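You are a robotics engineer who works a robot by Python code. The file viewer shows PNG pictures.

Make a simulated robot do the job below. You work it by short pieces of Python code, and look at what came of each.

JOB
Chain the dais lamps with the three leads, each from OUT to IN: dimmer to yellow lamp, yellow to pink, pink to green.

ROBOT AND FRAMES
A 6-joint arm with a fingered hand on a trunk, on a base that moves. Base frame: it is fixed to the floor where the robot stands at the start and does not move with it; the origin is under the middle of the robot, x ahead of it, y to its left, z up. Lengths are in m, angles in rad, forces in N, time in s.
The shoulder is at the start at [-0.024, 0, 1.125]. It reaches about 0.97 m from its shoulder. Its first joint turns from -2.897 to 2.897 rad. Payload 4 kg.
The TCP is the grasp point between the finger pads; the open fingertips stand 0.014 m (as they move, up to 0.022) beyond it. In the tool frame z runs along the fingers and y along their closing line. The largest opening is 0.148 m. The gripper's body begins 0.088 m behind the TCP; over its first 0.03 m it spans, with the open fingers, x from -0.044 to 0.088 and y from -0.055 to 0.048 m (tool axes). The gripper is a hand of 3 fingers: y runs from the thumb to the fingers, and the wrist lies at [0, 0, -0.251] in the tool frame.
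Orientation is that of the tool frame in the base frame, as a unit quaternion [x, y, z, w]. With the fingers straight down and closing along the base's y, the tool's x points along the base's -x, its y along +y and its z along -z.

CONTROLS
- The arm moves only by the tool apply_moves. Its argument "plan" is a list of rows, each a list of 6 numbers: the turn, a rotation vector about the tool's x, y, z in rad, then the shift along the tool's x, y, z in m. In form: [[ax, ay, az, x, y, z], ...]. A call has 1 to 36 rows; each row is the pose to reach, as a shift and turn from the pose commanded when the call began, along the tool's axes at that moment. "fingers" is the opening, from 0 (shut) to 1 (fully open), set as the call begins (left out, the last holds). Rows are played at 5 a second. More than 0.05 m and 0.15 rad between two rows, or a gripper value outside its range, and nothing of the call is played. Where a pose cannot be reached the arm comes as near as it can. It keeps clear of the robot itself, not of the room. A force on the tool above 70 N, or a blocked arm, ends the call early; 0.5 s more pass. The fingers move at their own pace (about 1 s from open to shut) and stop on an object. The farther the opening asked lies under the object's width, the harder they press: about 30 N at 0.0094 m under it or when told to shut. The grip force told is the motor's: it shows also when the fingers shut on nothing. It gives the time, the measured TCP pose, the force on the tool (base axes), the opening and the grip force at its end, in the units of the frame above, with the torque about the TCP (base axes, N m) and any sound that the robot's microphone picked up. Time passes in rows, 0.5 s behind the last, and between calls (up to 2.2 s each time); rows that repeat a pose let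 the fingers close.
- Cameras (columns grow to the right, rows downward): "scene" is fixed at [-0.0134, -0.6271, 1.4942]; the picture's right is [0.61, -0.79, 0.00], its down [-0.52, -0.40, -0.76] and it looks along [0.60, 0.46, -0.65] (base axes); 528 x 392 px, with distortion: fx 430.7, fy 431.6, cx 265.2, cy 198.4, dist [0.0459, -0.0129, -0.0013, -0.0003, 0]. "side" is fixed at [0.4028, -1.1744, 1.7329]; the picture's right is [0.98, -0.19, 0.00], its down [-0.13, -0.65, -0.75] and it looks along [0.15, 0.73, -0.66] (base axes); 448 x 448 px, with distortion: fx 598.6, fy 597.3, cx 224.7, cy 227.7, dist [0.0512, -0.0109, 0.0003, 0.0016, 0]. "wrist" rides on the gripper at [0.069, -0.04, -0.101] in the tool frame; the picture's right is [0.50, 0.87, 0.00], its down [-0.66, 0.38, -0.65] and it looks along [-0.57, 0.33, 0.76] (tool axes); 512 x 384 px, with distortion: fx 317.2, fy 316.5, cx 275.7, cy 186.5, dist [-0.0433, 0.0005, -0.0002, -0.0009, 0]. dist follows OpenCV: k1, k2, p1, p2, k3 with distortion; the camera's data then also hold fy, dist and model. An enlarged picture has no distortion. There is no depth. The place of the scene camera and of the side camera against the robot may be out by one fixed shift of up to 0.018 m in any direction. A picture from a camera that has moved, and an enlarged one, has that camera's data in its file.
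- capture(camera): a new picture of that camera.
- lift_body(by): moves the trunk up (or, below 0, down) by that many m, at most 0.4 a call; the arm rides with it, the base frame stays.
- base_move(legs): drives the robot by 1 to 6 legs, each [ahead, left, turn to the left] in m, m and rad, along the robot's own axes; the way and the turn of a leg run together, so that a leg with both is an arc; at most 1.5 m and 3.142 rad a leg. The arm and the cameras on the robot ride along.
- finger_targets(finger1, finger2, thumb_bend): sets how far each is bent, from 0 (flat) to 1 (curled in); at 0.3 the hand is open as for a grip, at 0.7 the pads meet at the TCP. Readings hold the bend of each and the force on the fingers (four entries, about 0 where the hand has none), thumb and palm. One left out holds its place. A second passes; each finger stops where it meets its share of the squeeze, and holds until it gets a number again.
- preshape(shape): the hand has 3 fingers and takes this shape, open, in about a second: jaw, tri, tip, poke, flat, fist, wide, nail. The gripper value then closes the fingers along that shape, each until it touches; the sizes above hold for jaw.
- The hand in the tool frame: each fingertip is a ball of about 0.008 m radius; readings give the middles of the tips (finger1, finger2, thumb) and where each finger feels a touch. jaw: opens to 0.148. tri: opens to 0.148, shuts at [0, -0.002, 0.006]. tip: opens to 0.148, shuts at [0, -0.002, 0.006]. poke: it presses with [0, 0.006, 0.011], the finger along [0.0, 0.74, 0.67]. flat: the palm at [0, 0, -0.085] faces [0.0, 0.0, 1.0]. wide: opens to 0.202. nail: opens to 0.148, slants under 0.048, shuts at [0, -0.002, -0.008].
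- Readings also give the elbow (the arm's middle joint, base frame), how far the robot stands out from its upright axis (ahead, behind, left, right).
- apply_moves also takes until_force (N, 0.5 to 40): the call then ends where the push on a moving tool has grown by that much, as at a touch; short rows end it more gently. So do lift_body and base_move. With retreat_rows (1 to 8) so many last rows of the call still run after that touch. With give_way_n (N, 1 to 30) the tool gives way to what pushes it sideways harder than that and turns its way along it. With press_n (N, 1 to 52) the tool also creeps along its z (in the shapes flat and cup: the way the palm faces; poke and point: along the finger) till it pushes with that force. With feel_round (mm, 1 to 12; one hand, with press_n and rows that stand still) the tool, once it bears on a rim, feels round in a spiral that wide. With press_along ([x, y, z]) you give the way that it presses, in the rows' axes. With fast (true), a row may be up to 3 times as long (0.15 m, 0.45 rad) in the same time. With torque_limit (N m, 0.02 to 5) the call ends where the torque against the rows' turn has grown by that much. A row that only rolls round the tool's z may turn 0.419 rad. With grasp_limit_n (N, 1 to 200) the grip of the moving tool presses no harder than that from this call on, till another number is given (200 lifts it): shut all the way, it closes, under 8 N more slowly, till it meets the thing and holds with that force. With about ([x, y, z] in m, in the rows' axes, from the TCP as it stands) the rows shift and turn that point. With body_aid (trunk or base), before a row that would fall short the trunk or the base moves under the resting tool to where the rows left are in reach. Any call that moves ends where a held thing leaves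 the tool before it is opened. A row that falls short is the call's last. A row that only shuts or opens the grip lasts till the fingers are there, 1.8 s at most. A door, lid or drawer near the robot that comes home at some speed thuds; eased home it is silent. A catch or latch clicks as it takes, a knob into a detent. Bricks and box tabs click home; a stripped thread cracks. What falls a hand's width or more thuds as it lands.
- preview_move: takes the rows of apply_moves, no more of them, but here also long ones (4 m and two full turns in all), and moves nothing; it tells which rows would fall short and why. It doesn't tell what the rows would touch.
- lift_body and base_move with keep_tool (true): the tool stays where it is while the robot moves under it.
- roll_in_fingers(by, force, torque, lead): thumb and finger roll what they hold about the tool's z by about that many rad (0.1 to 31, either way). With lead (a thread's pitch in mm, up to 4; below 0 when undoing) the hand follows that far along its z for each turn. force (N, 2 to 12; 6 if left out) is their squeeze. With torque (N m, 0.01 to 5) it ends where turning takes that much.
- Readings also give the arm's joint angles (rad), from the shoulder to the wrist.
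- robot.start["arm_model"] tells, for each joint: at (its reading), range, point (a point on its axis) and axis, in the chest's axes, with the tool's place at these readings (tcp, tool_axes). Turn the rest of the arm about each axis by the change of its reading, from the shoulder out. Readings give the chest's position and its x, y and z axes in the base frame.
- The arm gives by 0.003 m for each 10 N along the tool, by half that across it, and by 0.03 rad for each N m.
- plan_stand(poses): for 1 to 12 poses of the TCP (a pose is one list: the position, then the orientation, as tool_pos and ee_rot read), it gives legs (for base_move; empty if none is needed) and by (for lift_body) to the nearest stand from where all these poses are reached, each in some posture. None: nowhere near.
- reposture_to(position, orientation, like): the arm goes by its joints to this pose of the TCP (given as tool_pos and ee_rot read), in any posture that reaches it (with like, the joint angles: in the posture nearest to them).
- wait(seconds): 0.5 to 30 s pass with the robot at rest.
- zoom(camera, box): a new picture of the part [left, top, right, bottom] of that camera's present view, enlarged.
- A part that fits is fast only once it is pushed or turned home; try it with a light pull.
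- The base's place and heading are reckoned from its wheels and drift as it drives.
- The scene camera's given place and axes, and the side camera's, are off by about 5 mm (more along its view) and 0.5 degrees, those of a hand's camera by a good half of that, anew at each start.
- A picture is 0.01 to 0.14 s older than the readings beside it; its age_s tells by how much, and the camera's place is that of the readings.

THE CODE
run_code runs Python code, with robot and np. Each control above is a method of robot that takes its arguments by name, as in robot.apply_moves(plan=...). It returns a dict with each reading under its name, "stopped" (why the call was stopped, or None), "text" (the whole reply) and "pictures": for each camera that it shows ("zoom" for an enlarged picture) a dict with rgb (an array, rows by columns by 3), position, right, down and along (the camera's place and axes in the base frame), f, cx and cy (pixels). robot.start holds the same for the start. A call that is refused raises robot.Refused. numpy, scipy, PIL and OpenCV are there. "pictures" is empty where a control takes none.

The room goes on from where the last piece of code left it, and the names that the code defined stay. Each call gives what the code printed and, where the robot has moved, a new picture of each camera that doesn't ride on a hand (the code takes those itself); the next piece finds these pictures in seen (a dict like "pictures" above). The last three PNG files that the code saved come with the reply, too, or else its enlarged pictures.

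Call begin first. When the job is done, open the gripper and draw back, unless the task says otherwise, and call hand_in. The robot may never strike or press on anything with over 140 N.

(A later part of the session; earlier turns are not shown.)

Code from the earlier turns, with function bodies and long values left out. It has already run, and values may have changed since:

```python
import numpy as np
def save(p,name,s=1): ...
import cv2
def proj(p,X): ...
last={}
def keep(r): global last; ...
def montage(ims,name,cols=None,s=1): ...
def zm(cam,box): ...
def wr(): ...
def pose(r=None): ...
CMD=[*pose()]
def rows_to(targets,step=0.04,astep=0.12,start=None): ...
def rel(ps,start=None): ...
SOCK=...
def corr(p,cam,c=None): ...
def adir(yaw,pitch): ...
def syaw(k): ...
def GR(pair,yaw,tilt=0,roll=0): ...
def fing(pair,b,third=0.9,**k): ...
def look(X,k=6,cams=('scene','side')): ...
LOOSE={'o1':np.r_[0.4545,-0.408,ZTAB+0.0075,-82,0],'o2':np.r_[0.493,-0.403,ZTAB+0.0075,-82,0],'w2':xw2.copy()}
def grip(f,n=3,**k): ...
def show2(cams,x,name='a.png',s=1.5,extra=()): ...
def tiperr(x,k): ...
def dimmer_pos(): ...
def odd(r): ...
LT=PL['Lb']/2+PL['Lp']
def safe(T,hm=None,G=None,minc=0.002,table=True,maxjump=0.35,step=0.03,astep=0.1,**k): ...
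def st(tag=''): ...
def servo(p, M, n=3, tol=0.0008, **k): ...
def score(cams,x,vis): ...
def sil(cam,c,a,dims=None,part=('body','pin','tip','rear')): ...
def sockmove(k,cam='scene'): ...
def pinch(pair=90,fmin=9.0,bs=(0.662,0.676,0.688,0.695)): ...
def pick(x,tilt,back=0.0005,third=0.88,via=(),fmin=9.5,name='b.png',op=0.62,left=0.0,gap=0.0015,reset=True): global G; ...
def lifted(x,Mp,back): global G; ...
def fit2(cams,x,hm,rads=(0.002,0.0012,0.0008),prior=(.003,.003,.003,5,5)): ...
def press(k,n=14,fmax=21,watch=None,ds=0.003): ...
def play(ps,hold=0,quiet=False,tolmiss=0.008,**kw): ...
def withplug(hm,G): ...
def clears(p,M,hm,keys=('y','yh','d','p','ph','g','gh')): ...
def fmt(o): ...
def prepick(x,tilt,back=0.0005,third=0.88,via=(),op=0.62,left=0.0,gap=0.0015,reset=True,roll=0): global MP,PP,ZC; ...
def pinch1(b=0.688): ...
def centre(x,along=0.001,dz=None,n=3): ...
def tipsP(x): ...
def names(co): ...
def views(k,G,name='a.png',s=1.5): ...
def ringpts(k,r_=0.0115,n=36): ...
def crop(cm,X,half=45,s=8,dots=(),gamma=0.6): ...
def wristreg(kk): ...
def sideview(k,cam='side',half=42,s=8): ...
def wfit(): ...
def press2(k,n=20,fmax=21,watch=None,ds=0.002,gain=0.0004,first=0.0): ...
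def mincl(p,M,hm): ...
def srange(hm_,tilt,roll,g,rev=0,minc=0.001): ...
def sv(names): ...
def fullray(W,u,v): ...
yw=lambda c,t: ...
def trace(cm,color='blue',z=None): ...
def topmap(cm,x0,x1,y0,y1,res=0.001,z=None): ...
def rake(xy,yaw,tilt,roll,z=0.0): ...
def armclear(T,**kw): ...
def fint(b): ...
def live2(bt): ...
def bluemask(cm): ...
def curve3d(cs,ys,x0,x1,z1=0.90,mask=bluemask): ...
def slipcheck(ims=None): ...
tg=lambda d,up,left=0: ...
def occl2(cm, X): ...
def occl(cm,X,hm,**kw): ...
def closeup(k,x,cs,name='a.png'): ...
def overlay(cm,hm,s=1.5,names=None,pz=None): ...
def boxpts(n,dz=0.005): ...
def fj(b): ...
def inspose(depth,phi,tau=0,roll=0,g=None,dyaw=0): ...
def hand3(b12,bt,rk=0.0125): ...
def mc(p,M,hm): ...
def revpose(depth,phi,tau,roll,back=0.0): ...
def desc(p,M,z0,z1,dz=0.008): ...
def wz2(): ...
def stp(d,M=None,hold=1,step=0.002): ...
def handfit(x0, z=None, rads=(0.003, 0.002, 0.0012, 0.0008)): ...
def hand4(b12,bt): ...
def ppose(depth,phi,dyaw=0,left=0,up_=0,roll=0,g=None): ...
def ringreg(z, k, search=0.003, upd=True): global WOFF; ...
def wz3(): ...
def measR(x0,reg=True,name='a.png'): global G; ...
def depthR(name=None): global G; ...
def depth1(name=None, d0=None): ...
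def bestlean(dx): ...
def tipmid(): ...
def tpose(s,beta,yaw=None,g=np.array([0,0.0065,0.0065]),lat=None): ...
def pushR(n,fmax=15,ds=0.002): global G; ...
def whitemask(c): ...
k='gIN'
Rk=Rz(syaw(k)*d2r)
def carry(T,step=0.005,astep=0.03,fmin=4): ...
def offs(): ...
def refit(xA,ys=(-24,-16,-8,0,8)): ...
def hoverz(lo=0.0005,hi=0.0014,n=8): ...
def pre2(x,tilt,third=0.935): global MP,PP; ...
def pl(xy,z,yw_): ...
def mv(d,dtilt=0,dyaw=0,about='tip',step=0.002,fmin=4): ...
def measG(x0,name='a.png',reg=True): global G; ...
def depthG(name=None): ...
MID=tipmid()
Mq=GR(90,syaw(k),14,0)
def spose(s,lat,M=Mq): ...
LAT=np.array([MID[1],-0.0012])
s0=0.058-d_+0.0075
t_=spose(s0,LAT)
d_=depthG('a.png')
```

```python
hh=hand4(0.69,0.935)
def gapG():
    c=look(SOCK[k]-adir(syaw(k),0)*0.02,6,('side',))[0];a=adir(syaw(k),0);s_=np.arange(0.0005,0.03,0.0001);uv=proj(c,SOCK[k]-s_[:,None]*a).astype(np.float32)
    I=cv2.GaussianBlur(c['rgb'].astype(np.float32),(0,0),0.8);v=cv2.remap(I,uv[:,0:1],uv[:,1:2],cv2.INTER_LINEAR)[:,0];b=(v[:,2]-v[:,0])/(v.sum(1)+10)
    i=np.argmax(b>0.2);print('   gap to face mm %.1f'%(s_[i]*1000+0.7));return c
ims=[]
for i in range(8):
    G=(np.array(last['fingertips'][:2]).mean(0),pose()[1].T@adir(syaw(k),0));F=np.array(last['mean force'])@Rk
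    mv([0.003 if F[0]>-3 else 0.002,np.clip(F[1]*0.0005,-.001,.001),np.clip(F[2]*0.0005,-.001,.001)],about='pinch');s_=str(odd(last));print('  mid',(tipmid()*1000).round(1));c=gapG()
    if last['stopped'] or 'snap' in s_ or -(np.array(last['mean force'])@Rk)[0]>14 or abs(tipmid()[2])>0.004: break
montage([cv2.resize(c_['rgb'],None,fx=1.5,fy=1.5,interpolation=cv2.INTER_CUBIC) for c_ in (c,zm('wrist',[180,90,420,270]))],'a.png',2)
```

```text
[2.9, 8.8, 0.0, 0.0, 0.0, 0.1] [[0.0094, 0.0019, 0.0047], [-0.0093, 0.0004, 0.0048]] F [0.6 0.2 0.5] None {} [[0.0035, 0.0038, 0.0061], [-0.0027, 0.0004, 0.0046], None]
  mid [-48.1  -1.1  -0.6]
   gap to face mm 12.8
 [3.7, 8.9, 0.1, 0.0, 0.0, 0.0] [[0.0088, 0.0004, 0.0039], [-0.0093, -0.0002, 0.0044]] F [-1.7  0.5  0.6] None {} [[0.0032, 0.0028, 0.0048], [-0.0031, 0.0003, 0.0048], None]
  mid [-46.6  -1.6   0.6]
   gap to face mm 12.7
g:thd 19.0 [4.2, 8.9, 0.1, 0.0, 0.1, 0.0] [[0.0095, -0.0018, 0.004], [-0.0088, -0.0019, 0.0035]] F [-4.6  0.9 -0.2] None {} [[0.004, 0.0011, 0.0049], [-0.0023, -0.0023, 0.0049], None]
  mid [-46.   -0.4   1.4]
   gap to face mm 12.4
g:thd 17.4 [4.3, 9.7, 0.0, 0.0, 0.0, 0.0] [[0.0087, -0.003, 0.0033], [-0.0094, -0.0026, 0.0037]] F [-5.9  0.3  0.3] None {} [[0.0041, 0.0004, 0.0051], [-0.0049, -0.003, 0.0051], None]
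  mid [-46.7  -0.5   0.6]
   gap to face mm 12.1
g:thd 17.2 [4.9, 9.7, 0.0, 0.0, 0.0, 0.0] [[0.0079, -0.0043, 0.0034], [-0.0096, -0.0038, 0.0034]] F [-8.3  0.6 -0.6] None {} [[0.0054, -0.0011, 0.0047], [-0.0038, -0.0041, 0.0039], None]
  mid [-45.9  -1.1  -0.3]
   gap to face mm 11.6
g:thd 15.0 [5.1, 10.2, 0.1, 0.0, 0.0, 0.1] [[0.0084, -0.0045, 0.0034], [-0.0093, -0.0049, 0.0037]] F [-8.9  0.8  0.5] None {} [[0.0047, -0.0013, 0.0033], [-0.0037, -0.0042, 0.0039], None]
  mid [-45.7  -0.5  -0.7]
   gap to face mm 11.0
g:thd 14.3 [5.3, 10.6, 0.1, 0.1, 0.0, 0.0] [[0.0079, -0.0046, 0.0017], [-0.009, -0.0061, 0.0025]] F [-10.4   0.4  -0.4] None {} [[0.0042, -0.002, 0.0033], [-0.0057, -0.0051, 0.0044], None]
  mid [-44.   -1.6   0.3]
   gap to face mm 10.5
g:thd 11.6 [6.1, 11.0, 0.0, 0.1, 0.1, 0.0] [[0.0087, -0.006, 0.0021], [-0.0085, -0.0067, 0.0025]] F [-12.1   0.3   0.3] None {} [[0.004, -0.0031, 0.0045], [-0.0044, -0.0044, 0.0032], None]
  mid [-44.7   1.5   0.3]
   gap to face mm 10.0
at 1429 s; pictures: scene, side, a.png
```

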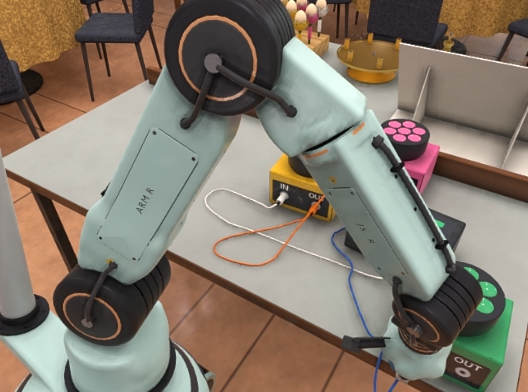

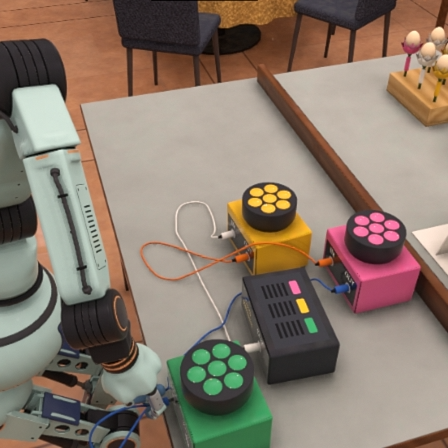

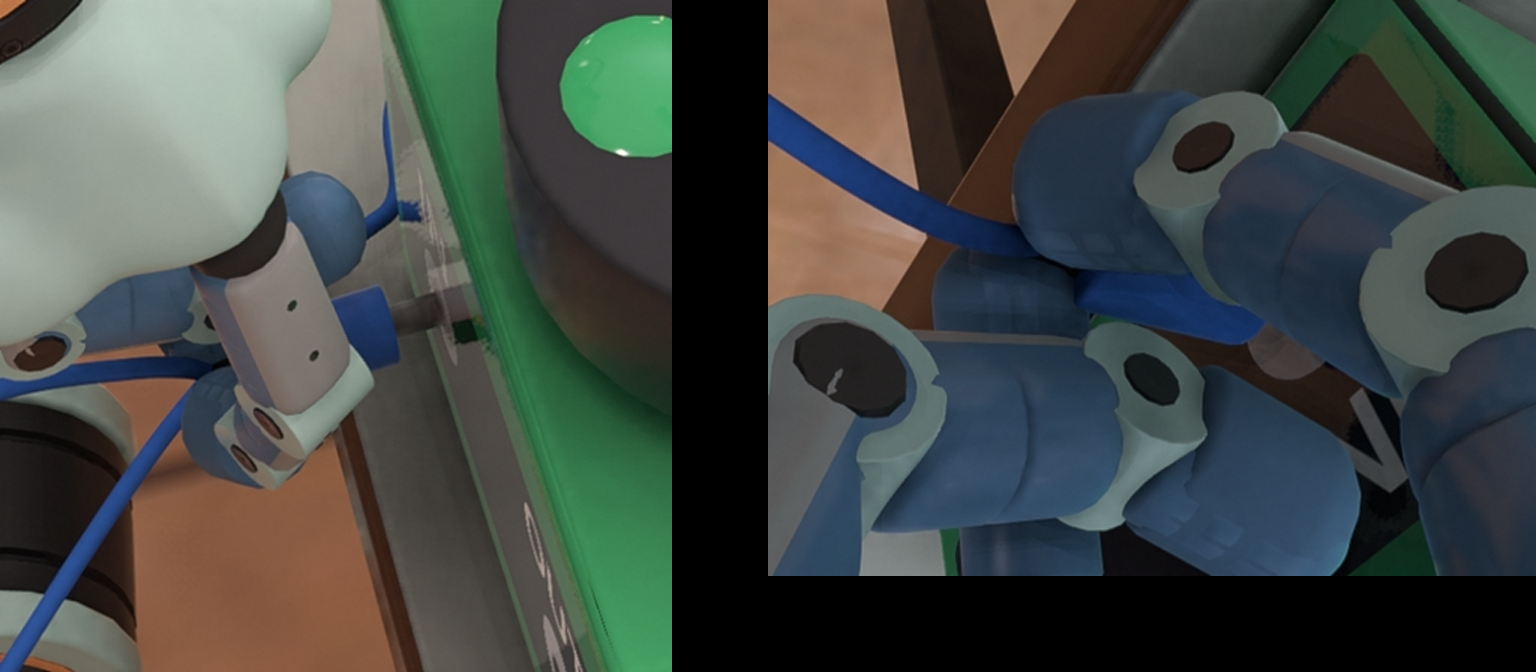

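```python
for i in range(8):
    G=(np.array(last['fingertips'][:2]).mean(0),pose()[1].T@adir(syaw(k),0));F=np.array(last['mean force'])@Rk
    m0=mc(*pose(),hh)[0]
    mv([0.002,np.clip(F[1]*0.0005,-.001,.001),np.clip(F[2]*0.0005,-.001,.001)],dtilt=2.5 if m0<7 else 0,about='pinch');s_=str(odd(last));print('  mid',(tipmid()*1000).round(1));c=gapG();dm=sockmove('gOUT')
    if dm is not None and np.linalg.norm(dm)>0.002: break
    if last['stopped'] or 'snap' in s_ or -(np.array(last['mean force'])@Rk)[0]>17 or abs(tipmid()[2])>0.004: break
montage([cv2.resize(c_['rgb'],None,fx=1.5,fy=1.5,interpolation=cv2.INTER_CUBIC) for c_ in (c,zm('wrist',[180,90,420,270]))],'a.png',2)
```

```text
g:thd 11.4 [5.1, 10.6, 0.1, 0.1, 0.1, 0.0] [[0.0087, -0.006, 0.0021], [-0.0103, -0.007, 0.0024]] F [-9.3  0.7  0.4] None {} [[0.0038, -0.0027, 0.0045], [-0.005, -0.0064, 0.0034], None]
  mid [-41.1  -0.7   0. ]
   gap to face mm 6.6
gOUT moved mm [-0. -0.  0.]
g:thd 7.6 gh:f2k 19.0 [4.4, 10.6, 0.0, 0.0, 0.1, 0.1] [[0.0072, -0.006, 0.0009], [-0.0103, -0.007, 0.0024]] F [-9.1 -0.2  0.2] None {} [[0.004, -0.0028, 0.0045], [-0.0045, -0.0056, 0.0044], None]
  mid [-40.2  -2.5   1. ]
   gap to face mm 4.4
gOUT moved mm [-0. -0.  0.]
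g:thd 6.6 gh:f2k 17.9 [4.9, 10.2, 0.0, 0.1, 0.1, 0.1] [[0.0067, -0.0076, 0.0009], [-0.0103, -0.007, 0.0024]] F [-9.4  0.4  0.2] None {} [[0.0039, -0.0027, 0.0041], [-0.0052, -0.0057, 0.0042], None]
  mid [-38.2  -0.9   1.8]
   gap to face mm 2.7
gOUT moved mm [-0. -0.  0.]
g:thd 5.4 gh:f2k 17.0 [5.1, 10.4, 0.0, 0.0, 0.0, 0.0] [[0.0067, -0.0076, 0.0009], [-0.0103, -0.007, 0.0024]] F [-9.3 -0.1 -0.3] None {'heard': 'snap'} [[0.0038, -0.0031, 0.0043], [-0.0047, -0.0055, 0.0039], None]
  mid [-35.8  -1.4   2. ]
   gap to face mm 1.2
gOUT moved mm [-0. -0.  0.]
at 1433 s; pictures: scene, side, a.png
```

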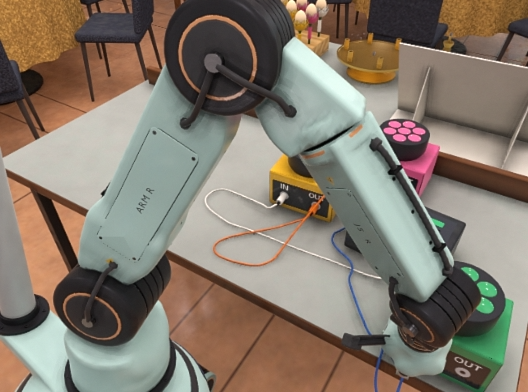

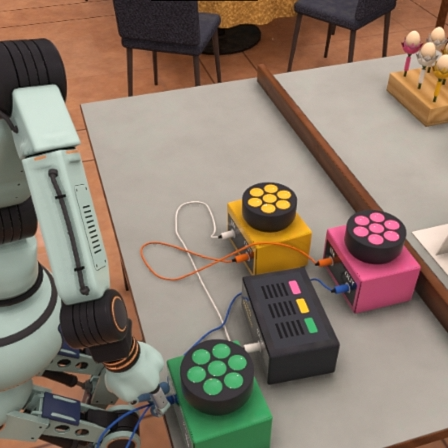

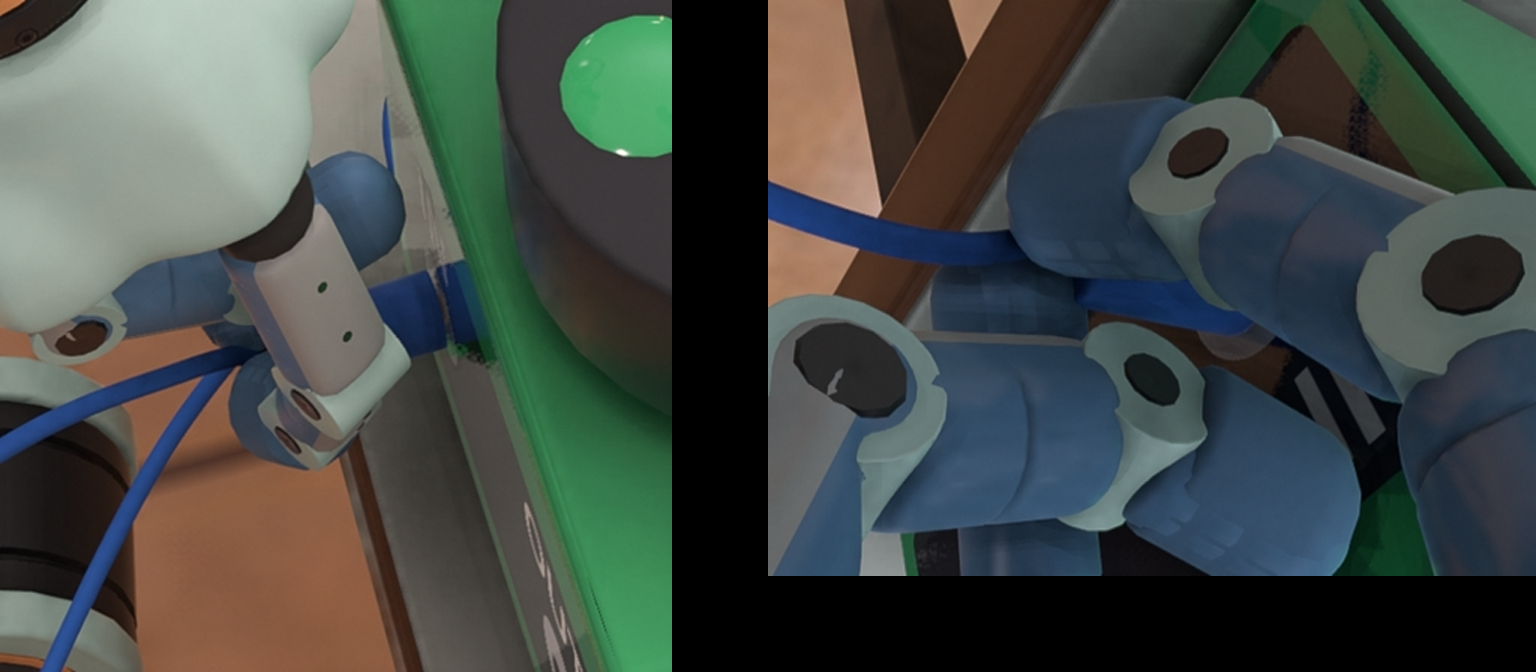

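```python
for i in range(3):
    G=(np.array(last['fingertips'][:2]).mean(0),pose()[1].T@adir(syaw(k),0))
    mv([0.0015,0,-0.0003],dtilt=2,about='pinch');print('  mid',(tipmid()*1000).round(1))
    if last['stopped'] or -(np.array(last['mean force'])@Rk)[0]>11.8: break
for i in range(4):
    mv([-0.003,0,0],about='pinch')
    if -(np.array(last['mean force'])@Rk)[0]<4: break
fing(90,0.62,None);keep(robot.wait(seconds=0.5));st('open');CMD[:]=pose()
LOOSE['bA']=np.r_[SOCK[k]-adir(syaw(k),0)*0.014,syaw(k),0]
ho=hand4(0.62,0.935)
T=[(CMD[0]+Rk@[-0.004,0,0.03],CMD[1]),(CMD[0]+Rk@[-0.01,0,0.08],CMD[1]),(np.array([0.43,-0.47,1.02]),GR(90,8,10,0))]
r=safe(T,ho,step=0.008,hold=2,quiet=True,minc=0.0005);st()
sockmove('gOUT');dimmer_pos()
cs=look(SOCK[k]+[-0.03,0.0,0],3)
montage([cv2.resize(c_['rgb'],None,fx=1.5,fy=1.5,interpolation=cv2.INTER_CUBIC) for c_ in cs+[wr()]],'a.png',2)
```

```text
g:thd 4.9 gh:f2k 16.9 [5.7, 10.3, 0.0, 0.1, 0.0, 0.0] [[0.0067, -0.0076, 0.0009], [-0.0103, -0.007, 0.0024]] F [-10.9   0.7  -0.4] None {} [[0.0035, -0.0019, 0.0043], [-0.0048, -0.0055, 0.004], None]
  mid [-34.8  -0.7  -0.2]
g:thd 5.3 gh:f2k 18.1 [6.0, 11.4, 0.0, 0.0, 0.1, 0.0] [[0.0067, -0.0076, 0.0009], [-0.0103, -0.007, 0.0024]] F [-12.6   0.6  -1. ] None {} [[0.0047, -0.0019, 0.0039], [-0.0059, -0.0051, 0.0043], None]
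  mid [-34.3  -0.3  -0.2]
g:thd 9.2 [4.4, 10.0, 0.1, 0.1, 0.1, 0.0] [[0.0071, -0.0067, 0.0012], [-0.0103, -0.0066, 0.003]] F [-7.8  1.   1.1] None {} [[0.0043, -0.0016, 0.0046], [-0.0051, -0.0048, 0.0044], None]
g:thd 10.9 [3.5, 9.1, 0.1, 0.0, 0.1, 0.0] [[0.0072, -0.0039, 0.0017], [-0.0098, -0.0049, 0.0033]] F [-5.3  0.5 -0.6] None {} [[0.0043, -0.0002, 0.0057], [-0.0045, -0.0045, 0.0038], None]
g:thd 12.0 [2.5, 8.9, 0.0, 0.0, 0.0, 0.1] [[0.0071, -0.0027, 0.0029], [-0.0097, -0.0025, 0.0035]] F [-1.2  0.3 -0.8] None {} [[0.0046, 0.0018, 0.0051], [-0.0052, -0.0021, 0.0048], None]
open 1440.4 [[0.0198, 0.0111, 0.0058], [-0.0206, 0.0115, 0.0063], [0.0, 0.024, -0.026]] [0.0, 0.0, 0.0, 0.1, 0.1, 0.0] None None
chk err 0.0000 jump 0.03 min|j6| 0.73 [ 0.9  -0.23  0.    2.14  0.35  1.05 -1.18]
path clearance (np.float64(0.0047), 'f2d', 'bA', array([ 0.396, -0.604,  0.853]))
 1447.6 [[0.0198, 0.0111, 0.0058], [-0.0206, 0.0115, 0.0063], [0.0, 0.024, -0.026]] [0.0, 0.0, 0.0, 0.0, 0.0, 0.1] None None
gOUT moved mm [ 0. -0. -0.]
dimmer tabs moved mm [array([  4.56, -14.84]), array([-0.03,  0.01])]
at 1448 s; pictures: scene, side, a.png
```

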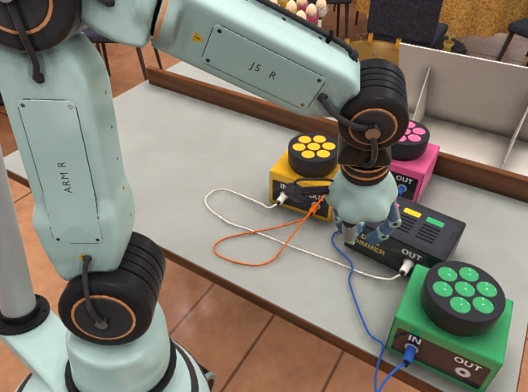

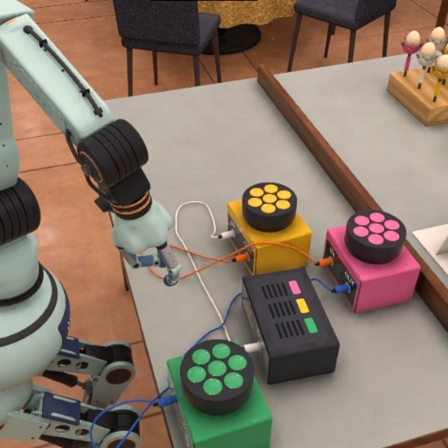

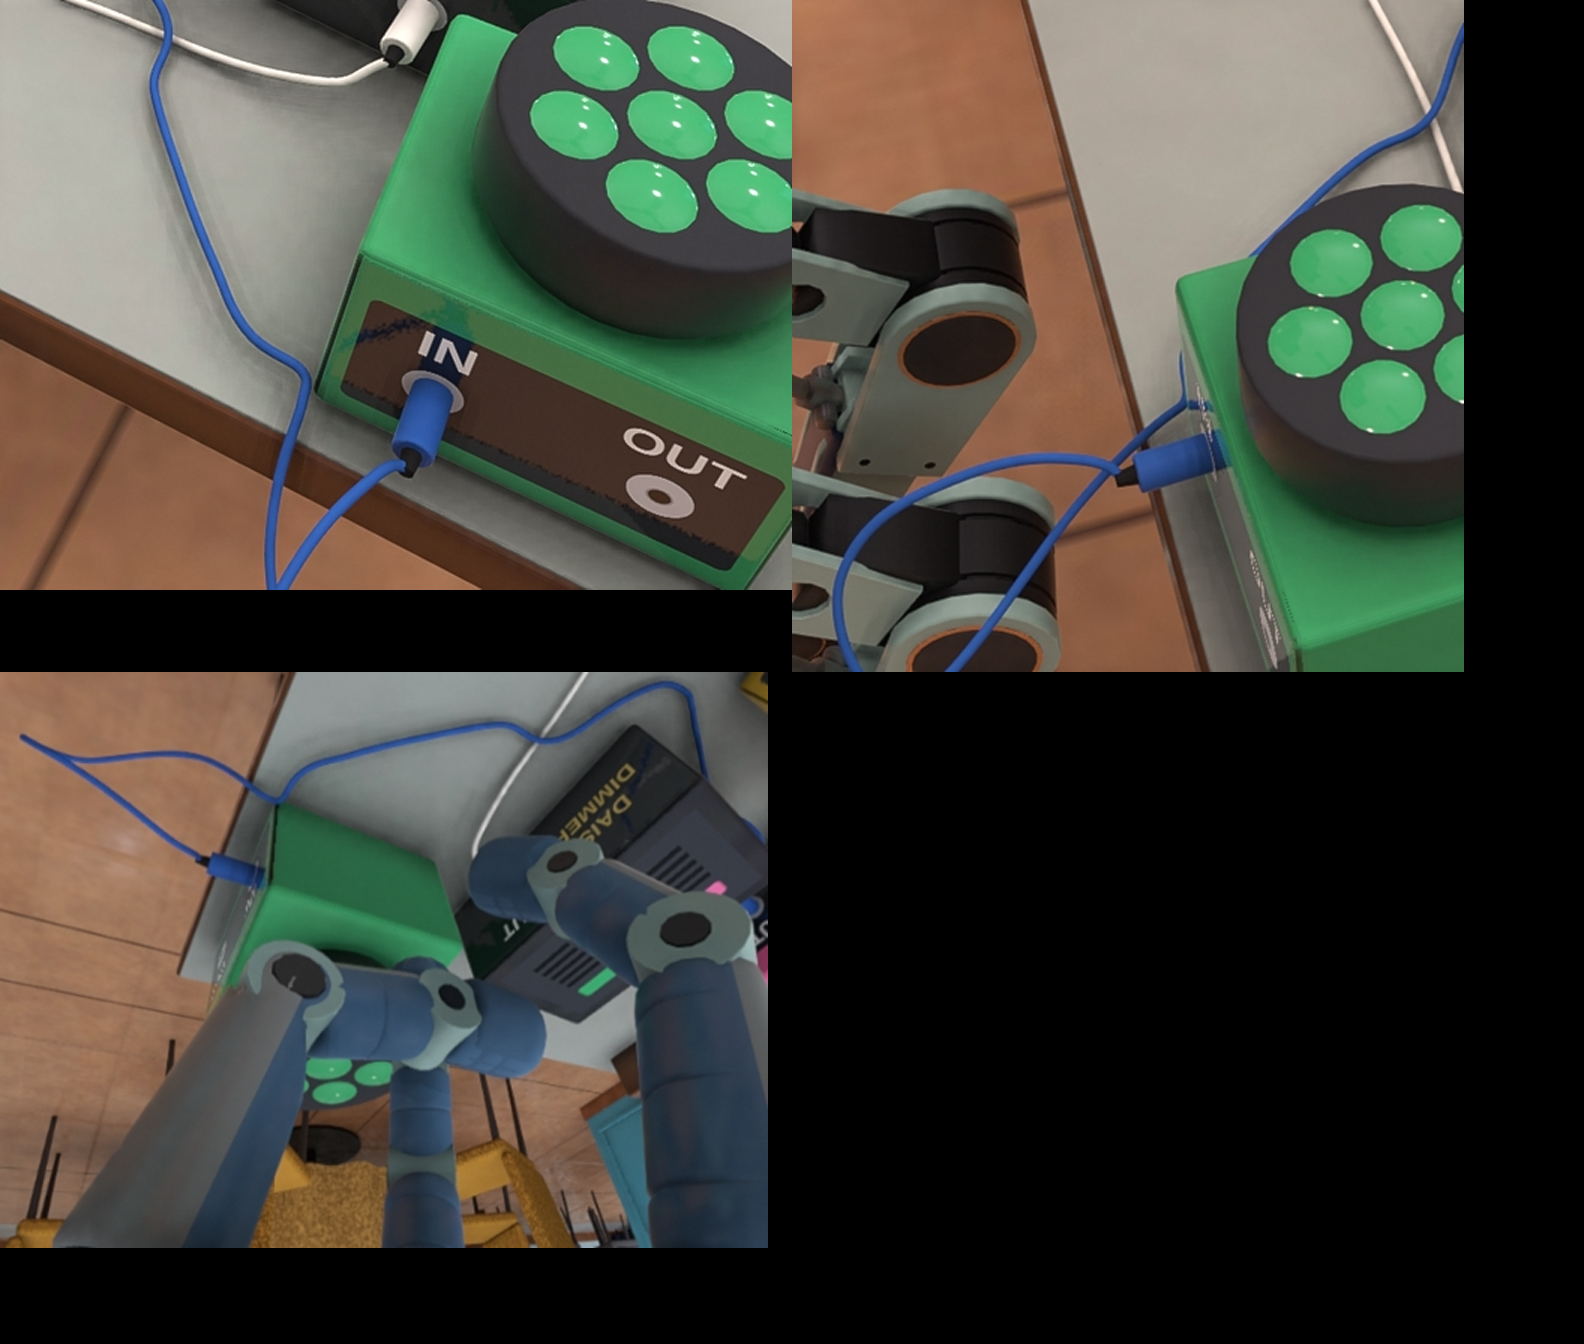

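```python
r=safe([(np.array([0.50,-0.25,1.06]),GR(90,5,10,0)),(np.array([0.48,0.02,1.08]),GR(90,0,10,0))],ho,step=0.03,hold=2,quiet=True)
grip(1.0,n=6);keep(robot.wait(seconds=5));print(last['text'])
dimmer_pos();sockmove('gOUT')
ims=[]
for cam in ('scene','side'):
    for kk in ('dOUT','yIN','yOUT','pIN','pOUT','gIN'):
        c=look(SOCK[kk]-adir(syaw(kk),0)*0.012,6,(cam,))[0];xx=np.r_[SOCK[kk]-adir(syaw(kk),0)*0.014,syaw(kk),0]
        X=sil(c,xx[:3],adir(*xx[3:5]))[0];X=X[(X-SOCK[kk])@adir(syaw(kk),0)<0.0005]
        im=crop(c,SOCK[kk]-adir(syaw(kk),0)*0.012,100,2.6,[(X,(255,0,0)),(ringpts(kk,0.0112,18),(0,255,0))],gamma=0.8)[0].copy();cv2.putText(im,kk,(5,25),0,0.9,(255,255,0),2);ims.append(im)
montage(ims[:6],'a.png',3);montage(ims[6:],'b.png',3)
```

```text
chk err 0.0000 jump 0.15 min|j6| 1.04 [-0.88 -0.1   0.    1.81 -0.3   1.2   0.97]
path clearance (np.float64(0.1069), 'f2d', 'gh', array([ 0.431, -0.465,  1.021]))
STOP/short: None miss [-0.048  -0.4862 -0.0575]
time: 1448.1
time: 1455.5
tool_pos: [0.4319, -0.4662, 1.0225]
ee_rot: [0.654, 0.751, 0.07, 0.059]
force: [-0.3, -0.7, 0.7]
mean force: [0.02, 0.12, 0.05]
ft_torque: [0.0, -0.02, 0.01]
width: 0.1477
finger_force: 0.0
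shape: jaw
bend: [0.29, 0.3, 0.3]
finger forces: [0.0, 0.1, 0.1, 0.0, 0.0, 0.1]
fingertips: [[0.0716, 0.041, 0.0062], [-0.0709, 0.0411, 0.0056], [0.001, -0.0821, 0.0062]]
joint angles: [0.894, -0.239, 0.0, 2.138, 0.354, 1.049, -1.175]
elbow: [0.1933, -0.2079, 1.3847]
trunk travel left (down, up): [-0.16, 0.157]
robot x, y, heading: [0.184, -0.2504, 0.01]
stands out: [0.305, 0.315, 0.353, 0.295]
chest position: [0.1212, -0.2507, 1.0175]
chest axes: [[0.9813, 0.0054, -0.1924], [-0.0055, 1.0, 0.0], [0.1924, 0.0011, 0.9813]]
dimmer tabs moved mm [array([ 38.8 , -37.53]), array([-0.02,  0.01])]
gOUT moved mm [ 0. -0. -0.]
at 1456 s; pictures: scene, side, a.png, b.png
```

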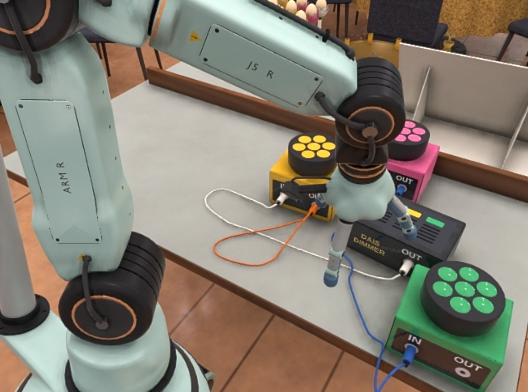

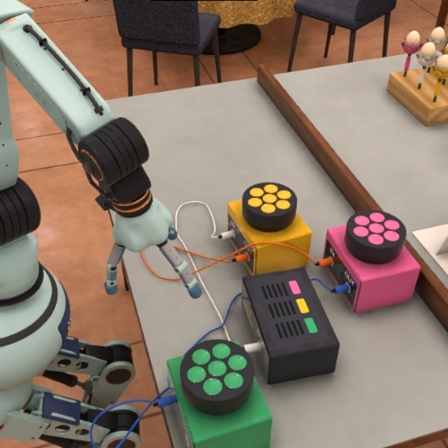

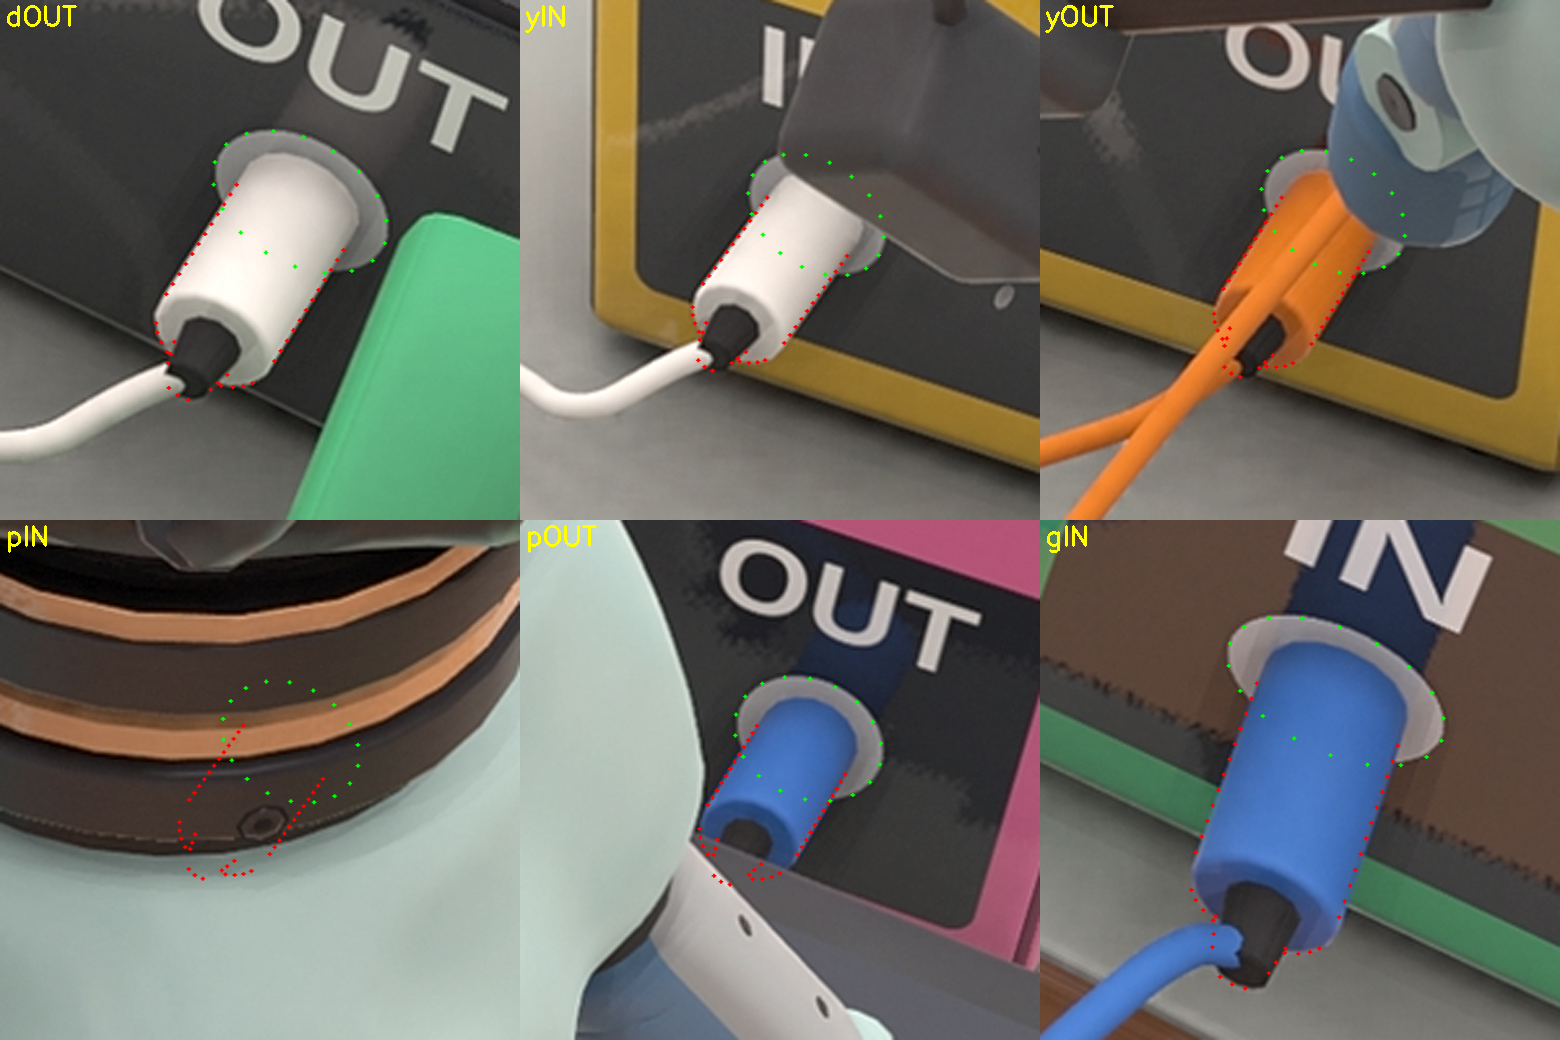

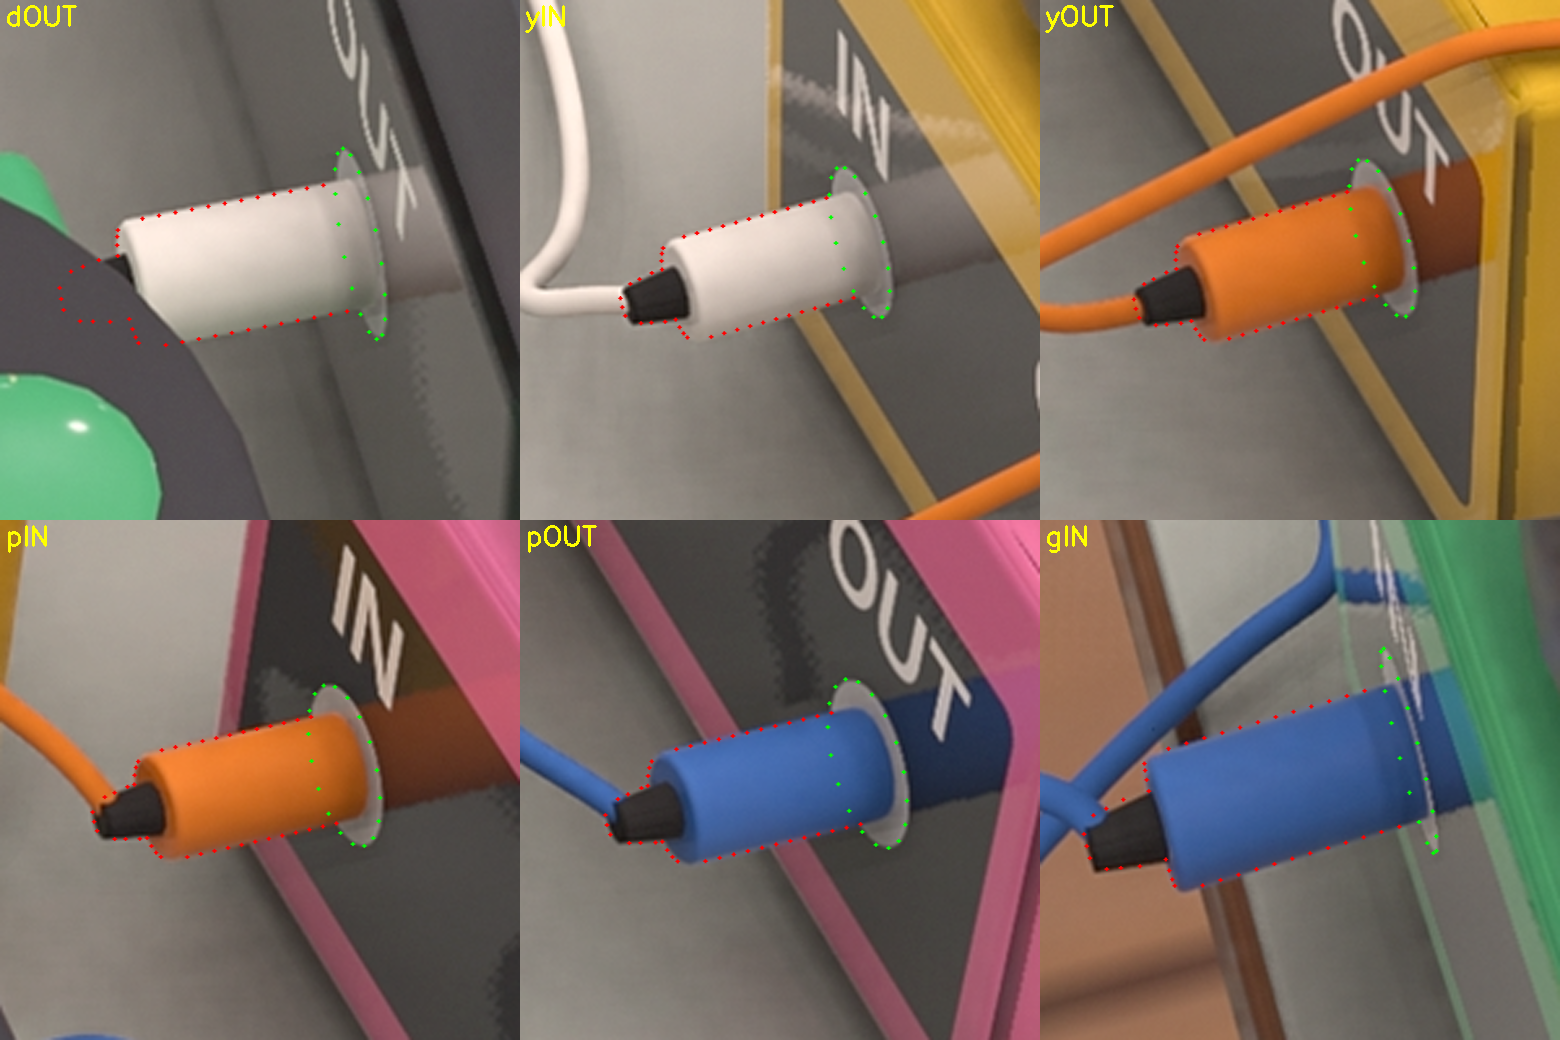

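```python
CMD[:]=pose()
for T in ([(np.array([0.50,-0.25,1.06]),GR(90,5,10,0))],[(np.array([0.55,-0.42,1.08]),GR(90,5,0,0)),(np.array([0.60,-0.2,1.10]),GR(90,0,0,0)),(np.array([0.56,0.03,1.10]),GR(90,0,0,0))]):
    r=robot.preview_move(plan=rel(rows_to(T,0.04,0.12)));print(r['text'])
```

```text
would fall short: row 1, 2, 3, 4, 5, 6 (row 1: the arm would meet the robot's body; short by 0.038 m and 0.0 rad; another posture of the arm reaches the last pose; with body_aid the robot looks for a place from which the rows are in reach)
fingertips at the last pose, as now bent (base frame): [[0.535, -0.175, 1.06], [0.548, -0.317, 1.06], [0.421, -0.257, 1.039]]
every row is in reach
fingertips at the last pose, as now bent (base frame): [[0.601, 0.102, 1.092], [0.601, -0.041, 1.092], [0.478, 0.03, 1.092]]
at 1456 s; pictures: scene, side
```

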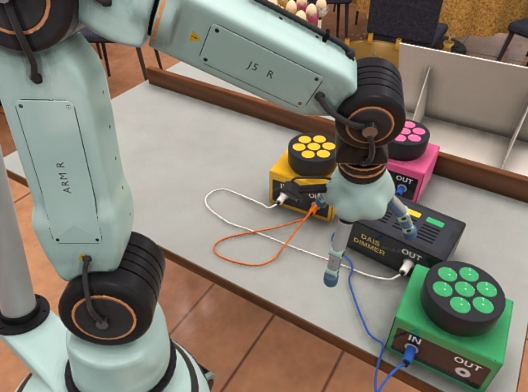

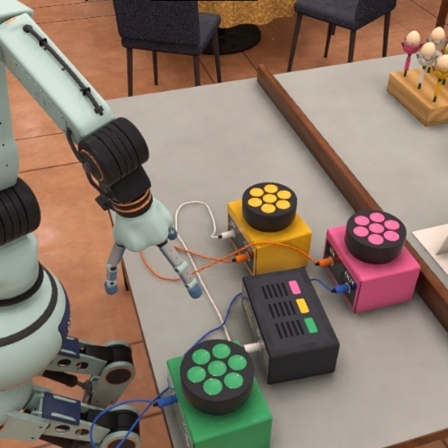

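```python
r=play(rows_to(T,0.03,0.1),hold=2,quiet=True);keep(robot.wait(seconds=5));print(pose()[0],last['width'],last['finger forces'],last['mean force'])
dimmer_pos();sockmove('gOUT')
s0=robot.start['pictures'];now={c:robot.capture(camera=c)['pictures'][c] for c in ('scene','side')}
montage([cv2.resize(im['rgb'],None,fx=1.5,fy=1.5,interpolation=cv2.INTER_CUBIC) for im in (s0['scene'],s0['side'],now['scene'],now['side'])],'b.png',2)
z=zm('scene',[195,110,528,392]);save(z,'a.png',2.5)
```

```text
[0.5594 0.0321 1.0977] 0.1477 [0.1, 0.0, 0.0, 0.1, 0.0, 0.1] [-0.01, -0.02, 0.05]
dimmer tabs moved mm [array([-0.04, -0.01]), array([-0.04,  0.  ])]
gOUT moved mm [ 0. -0. -0.]
at 1465 s; pictures: scene, side, b.png, a.png
```

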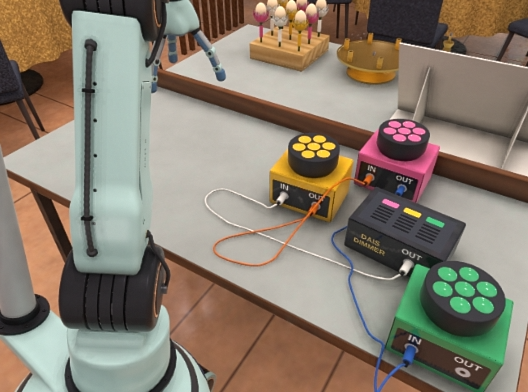

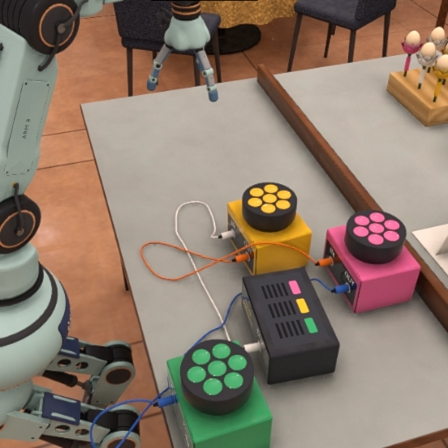

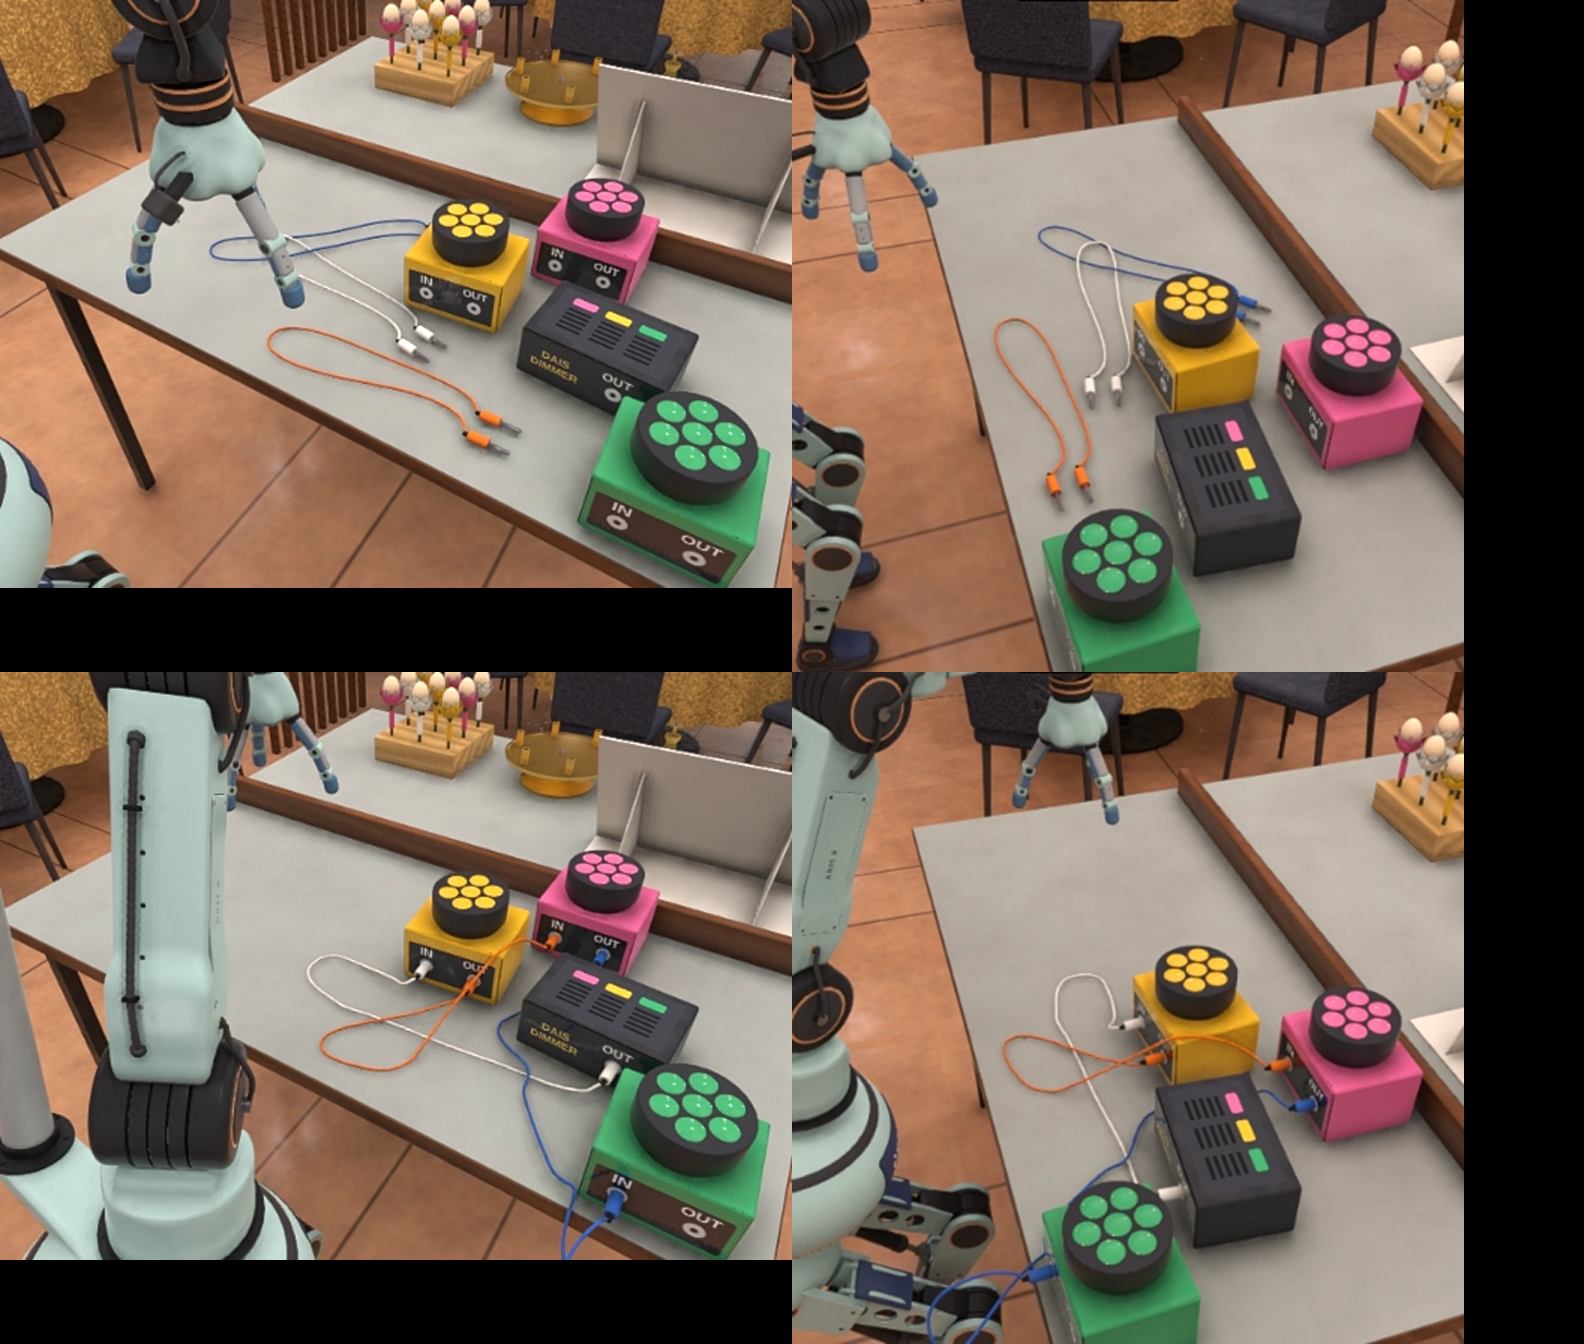

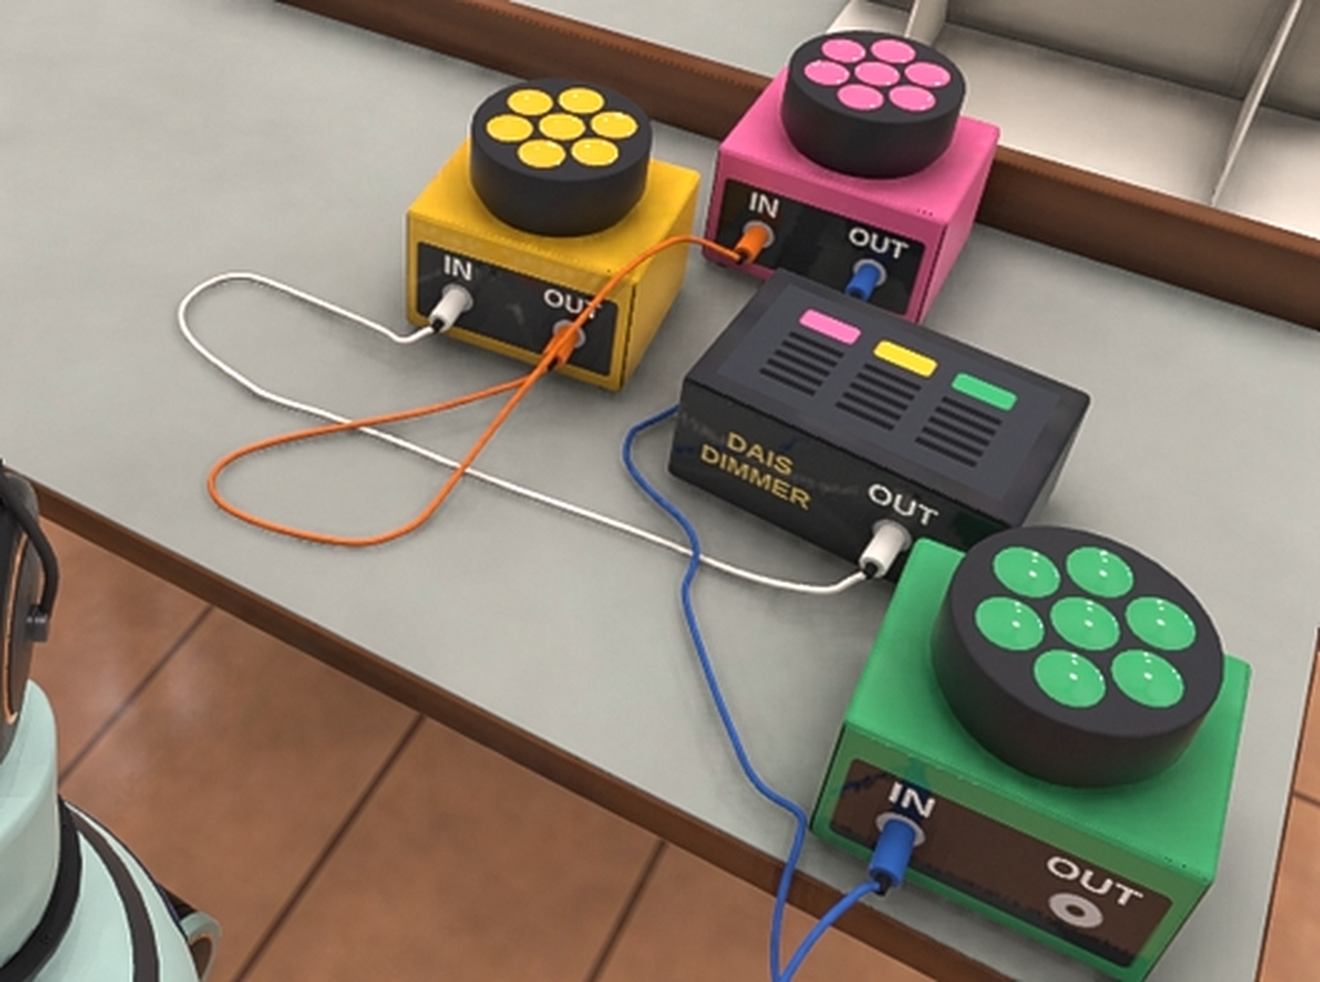

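Request:
hand_in()

```text
Handed in.
```

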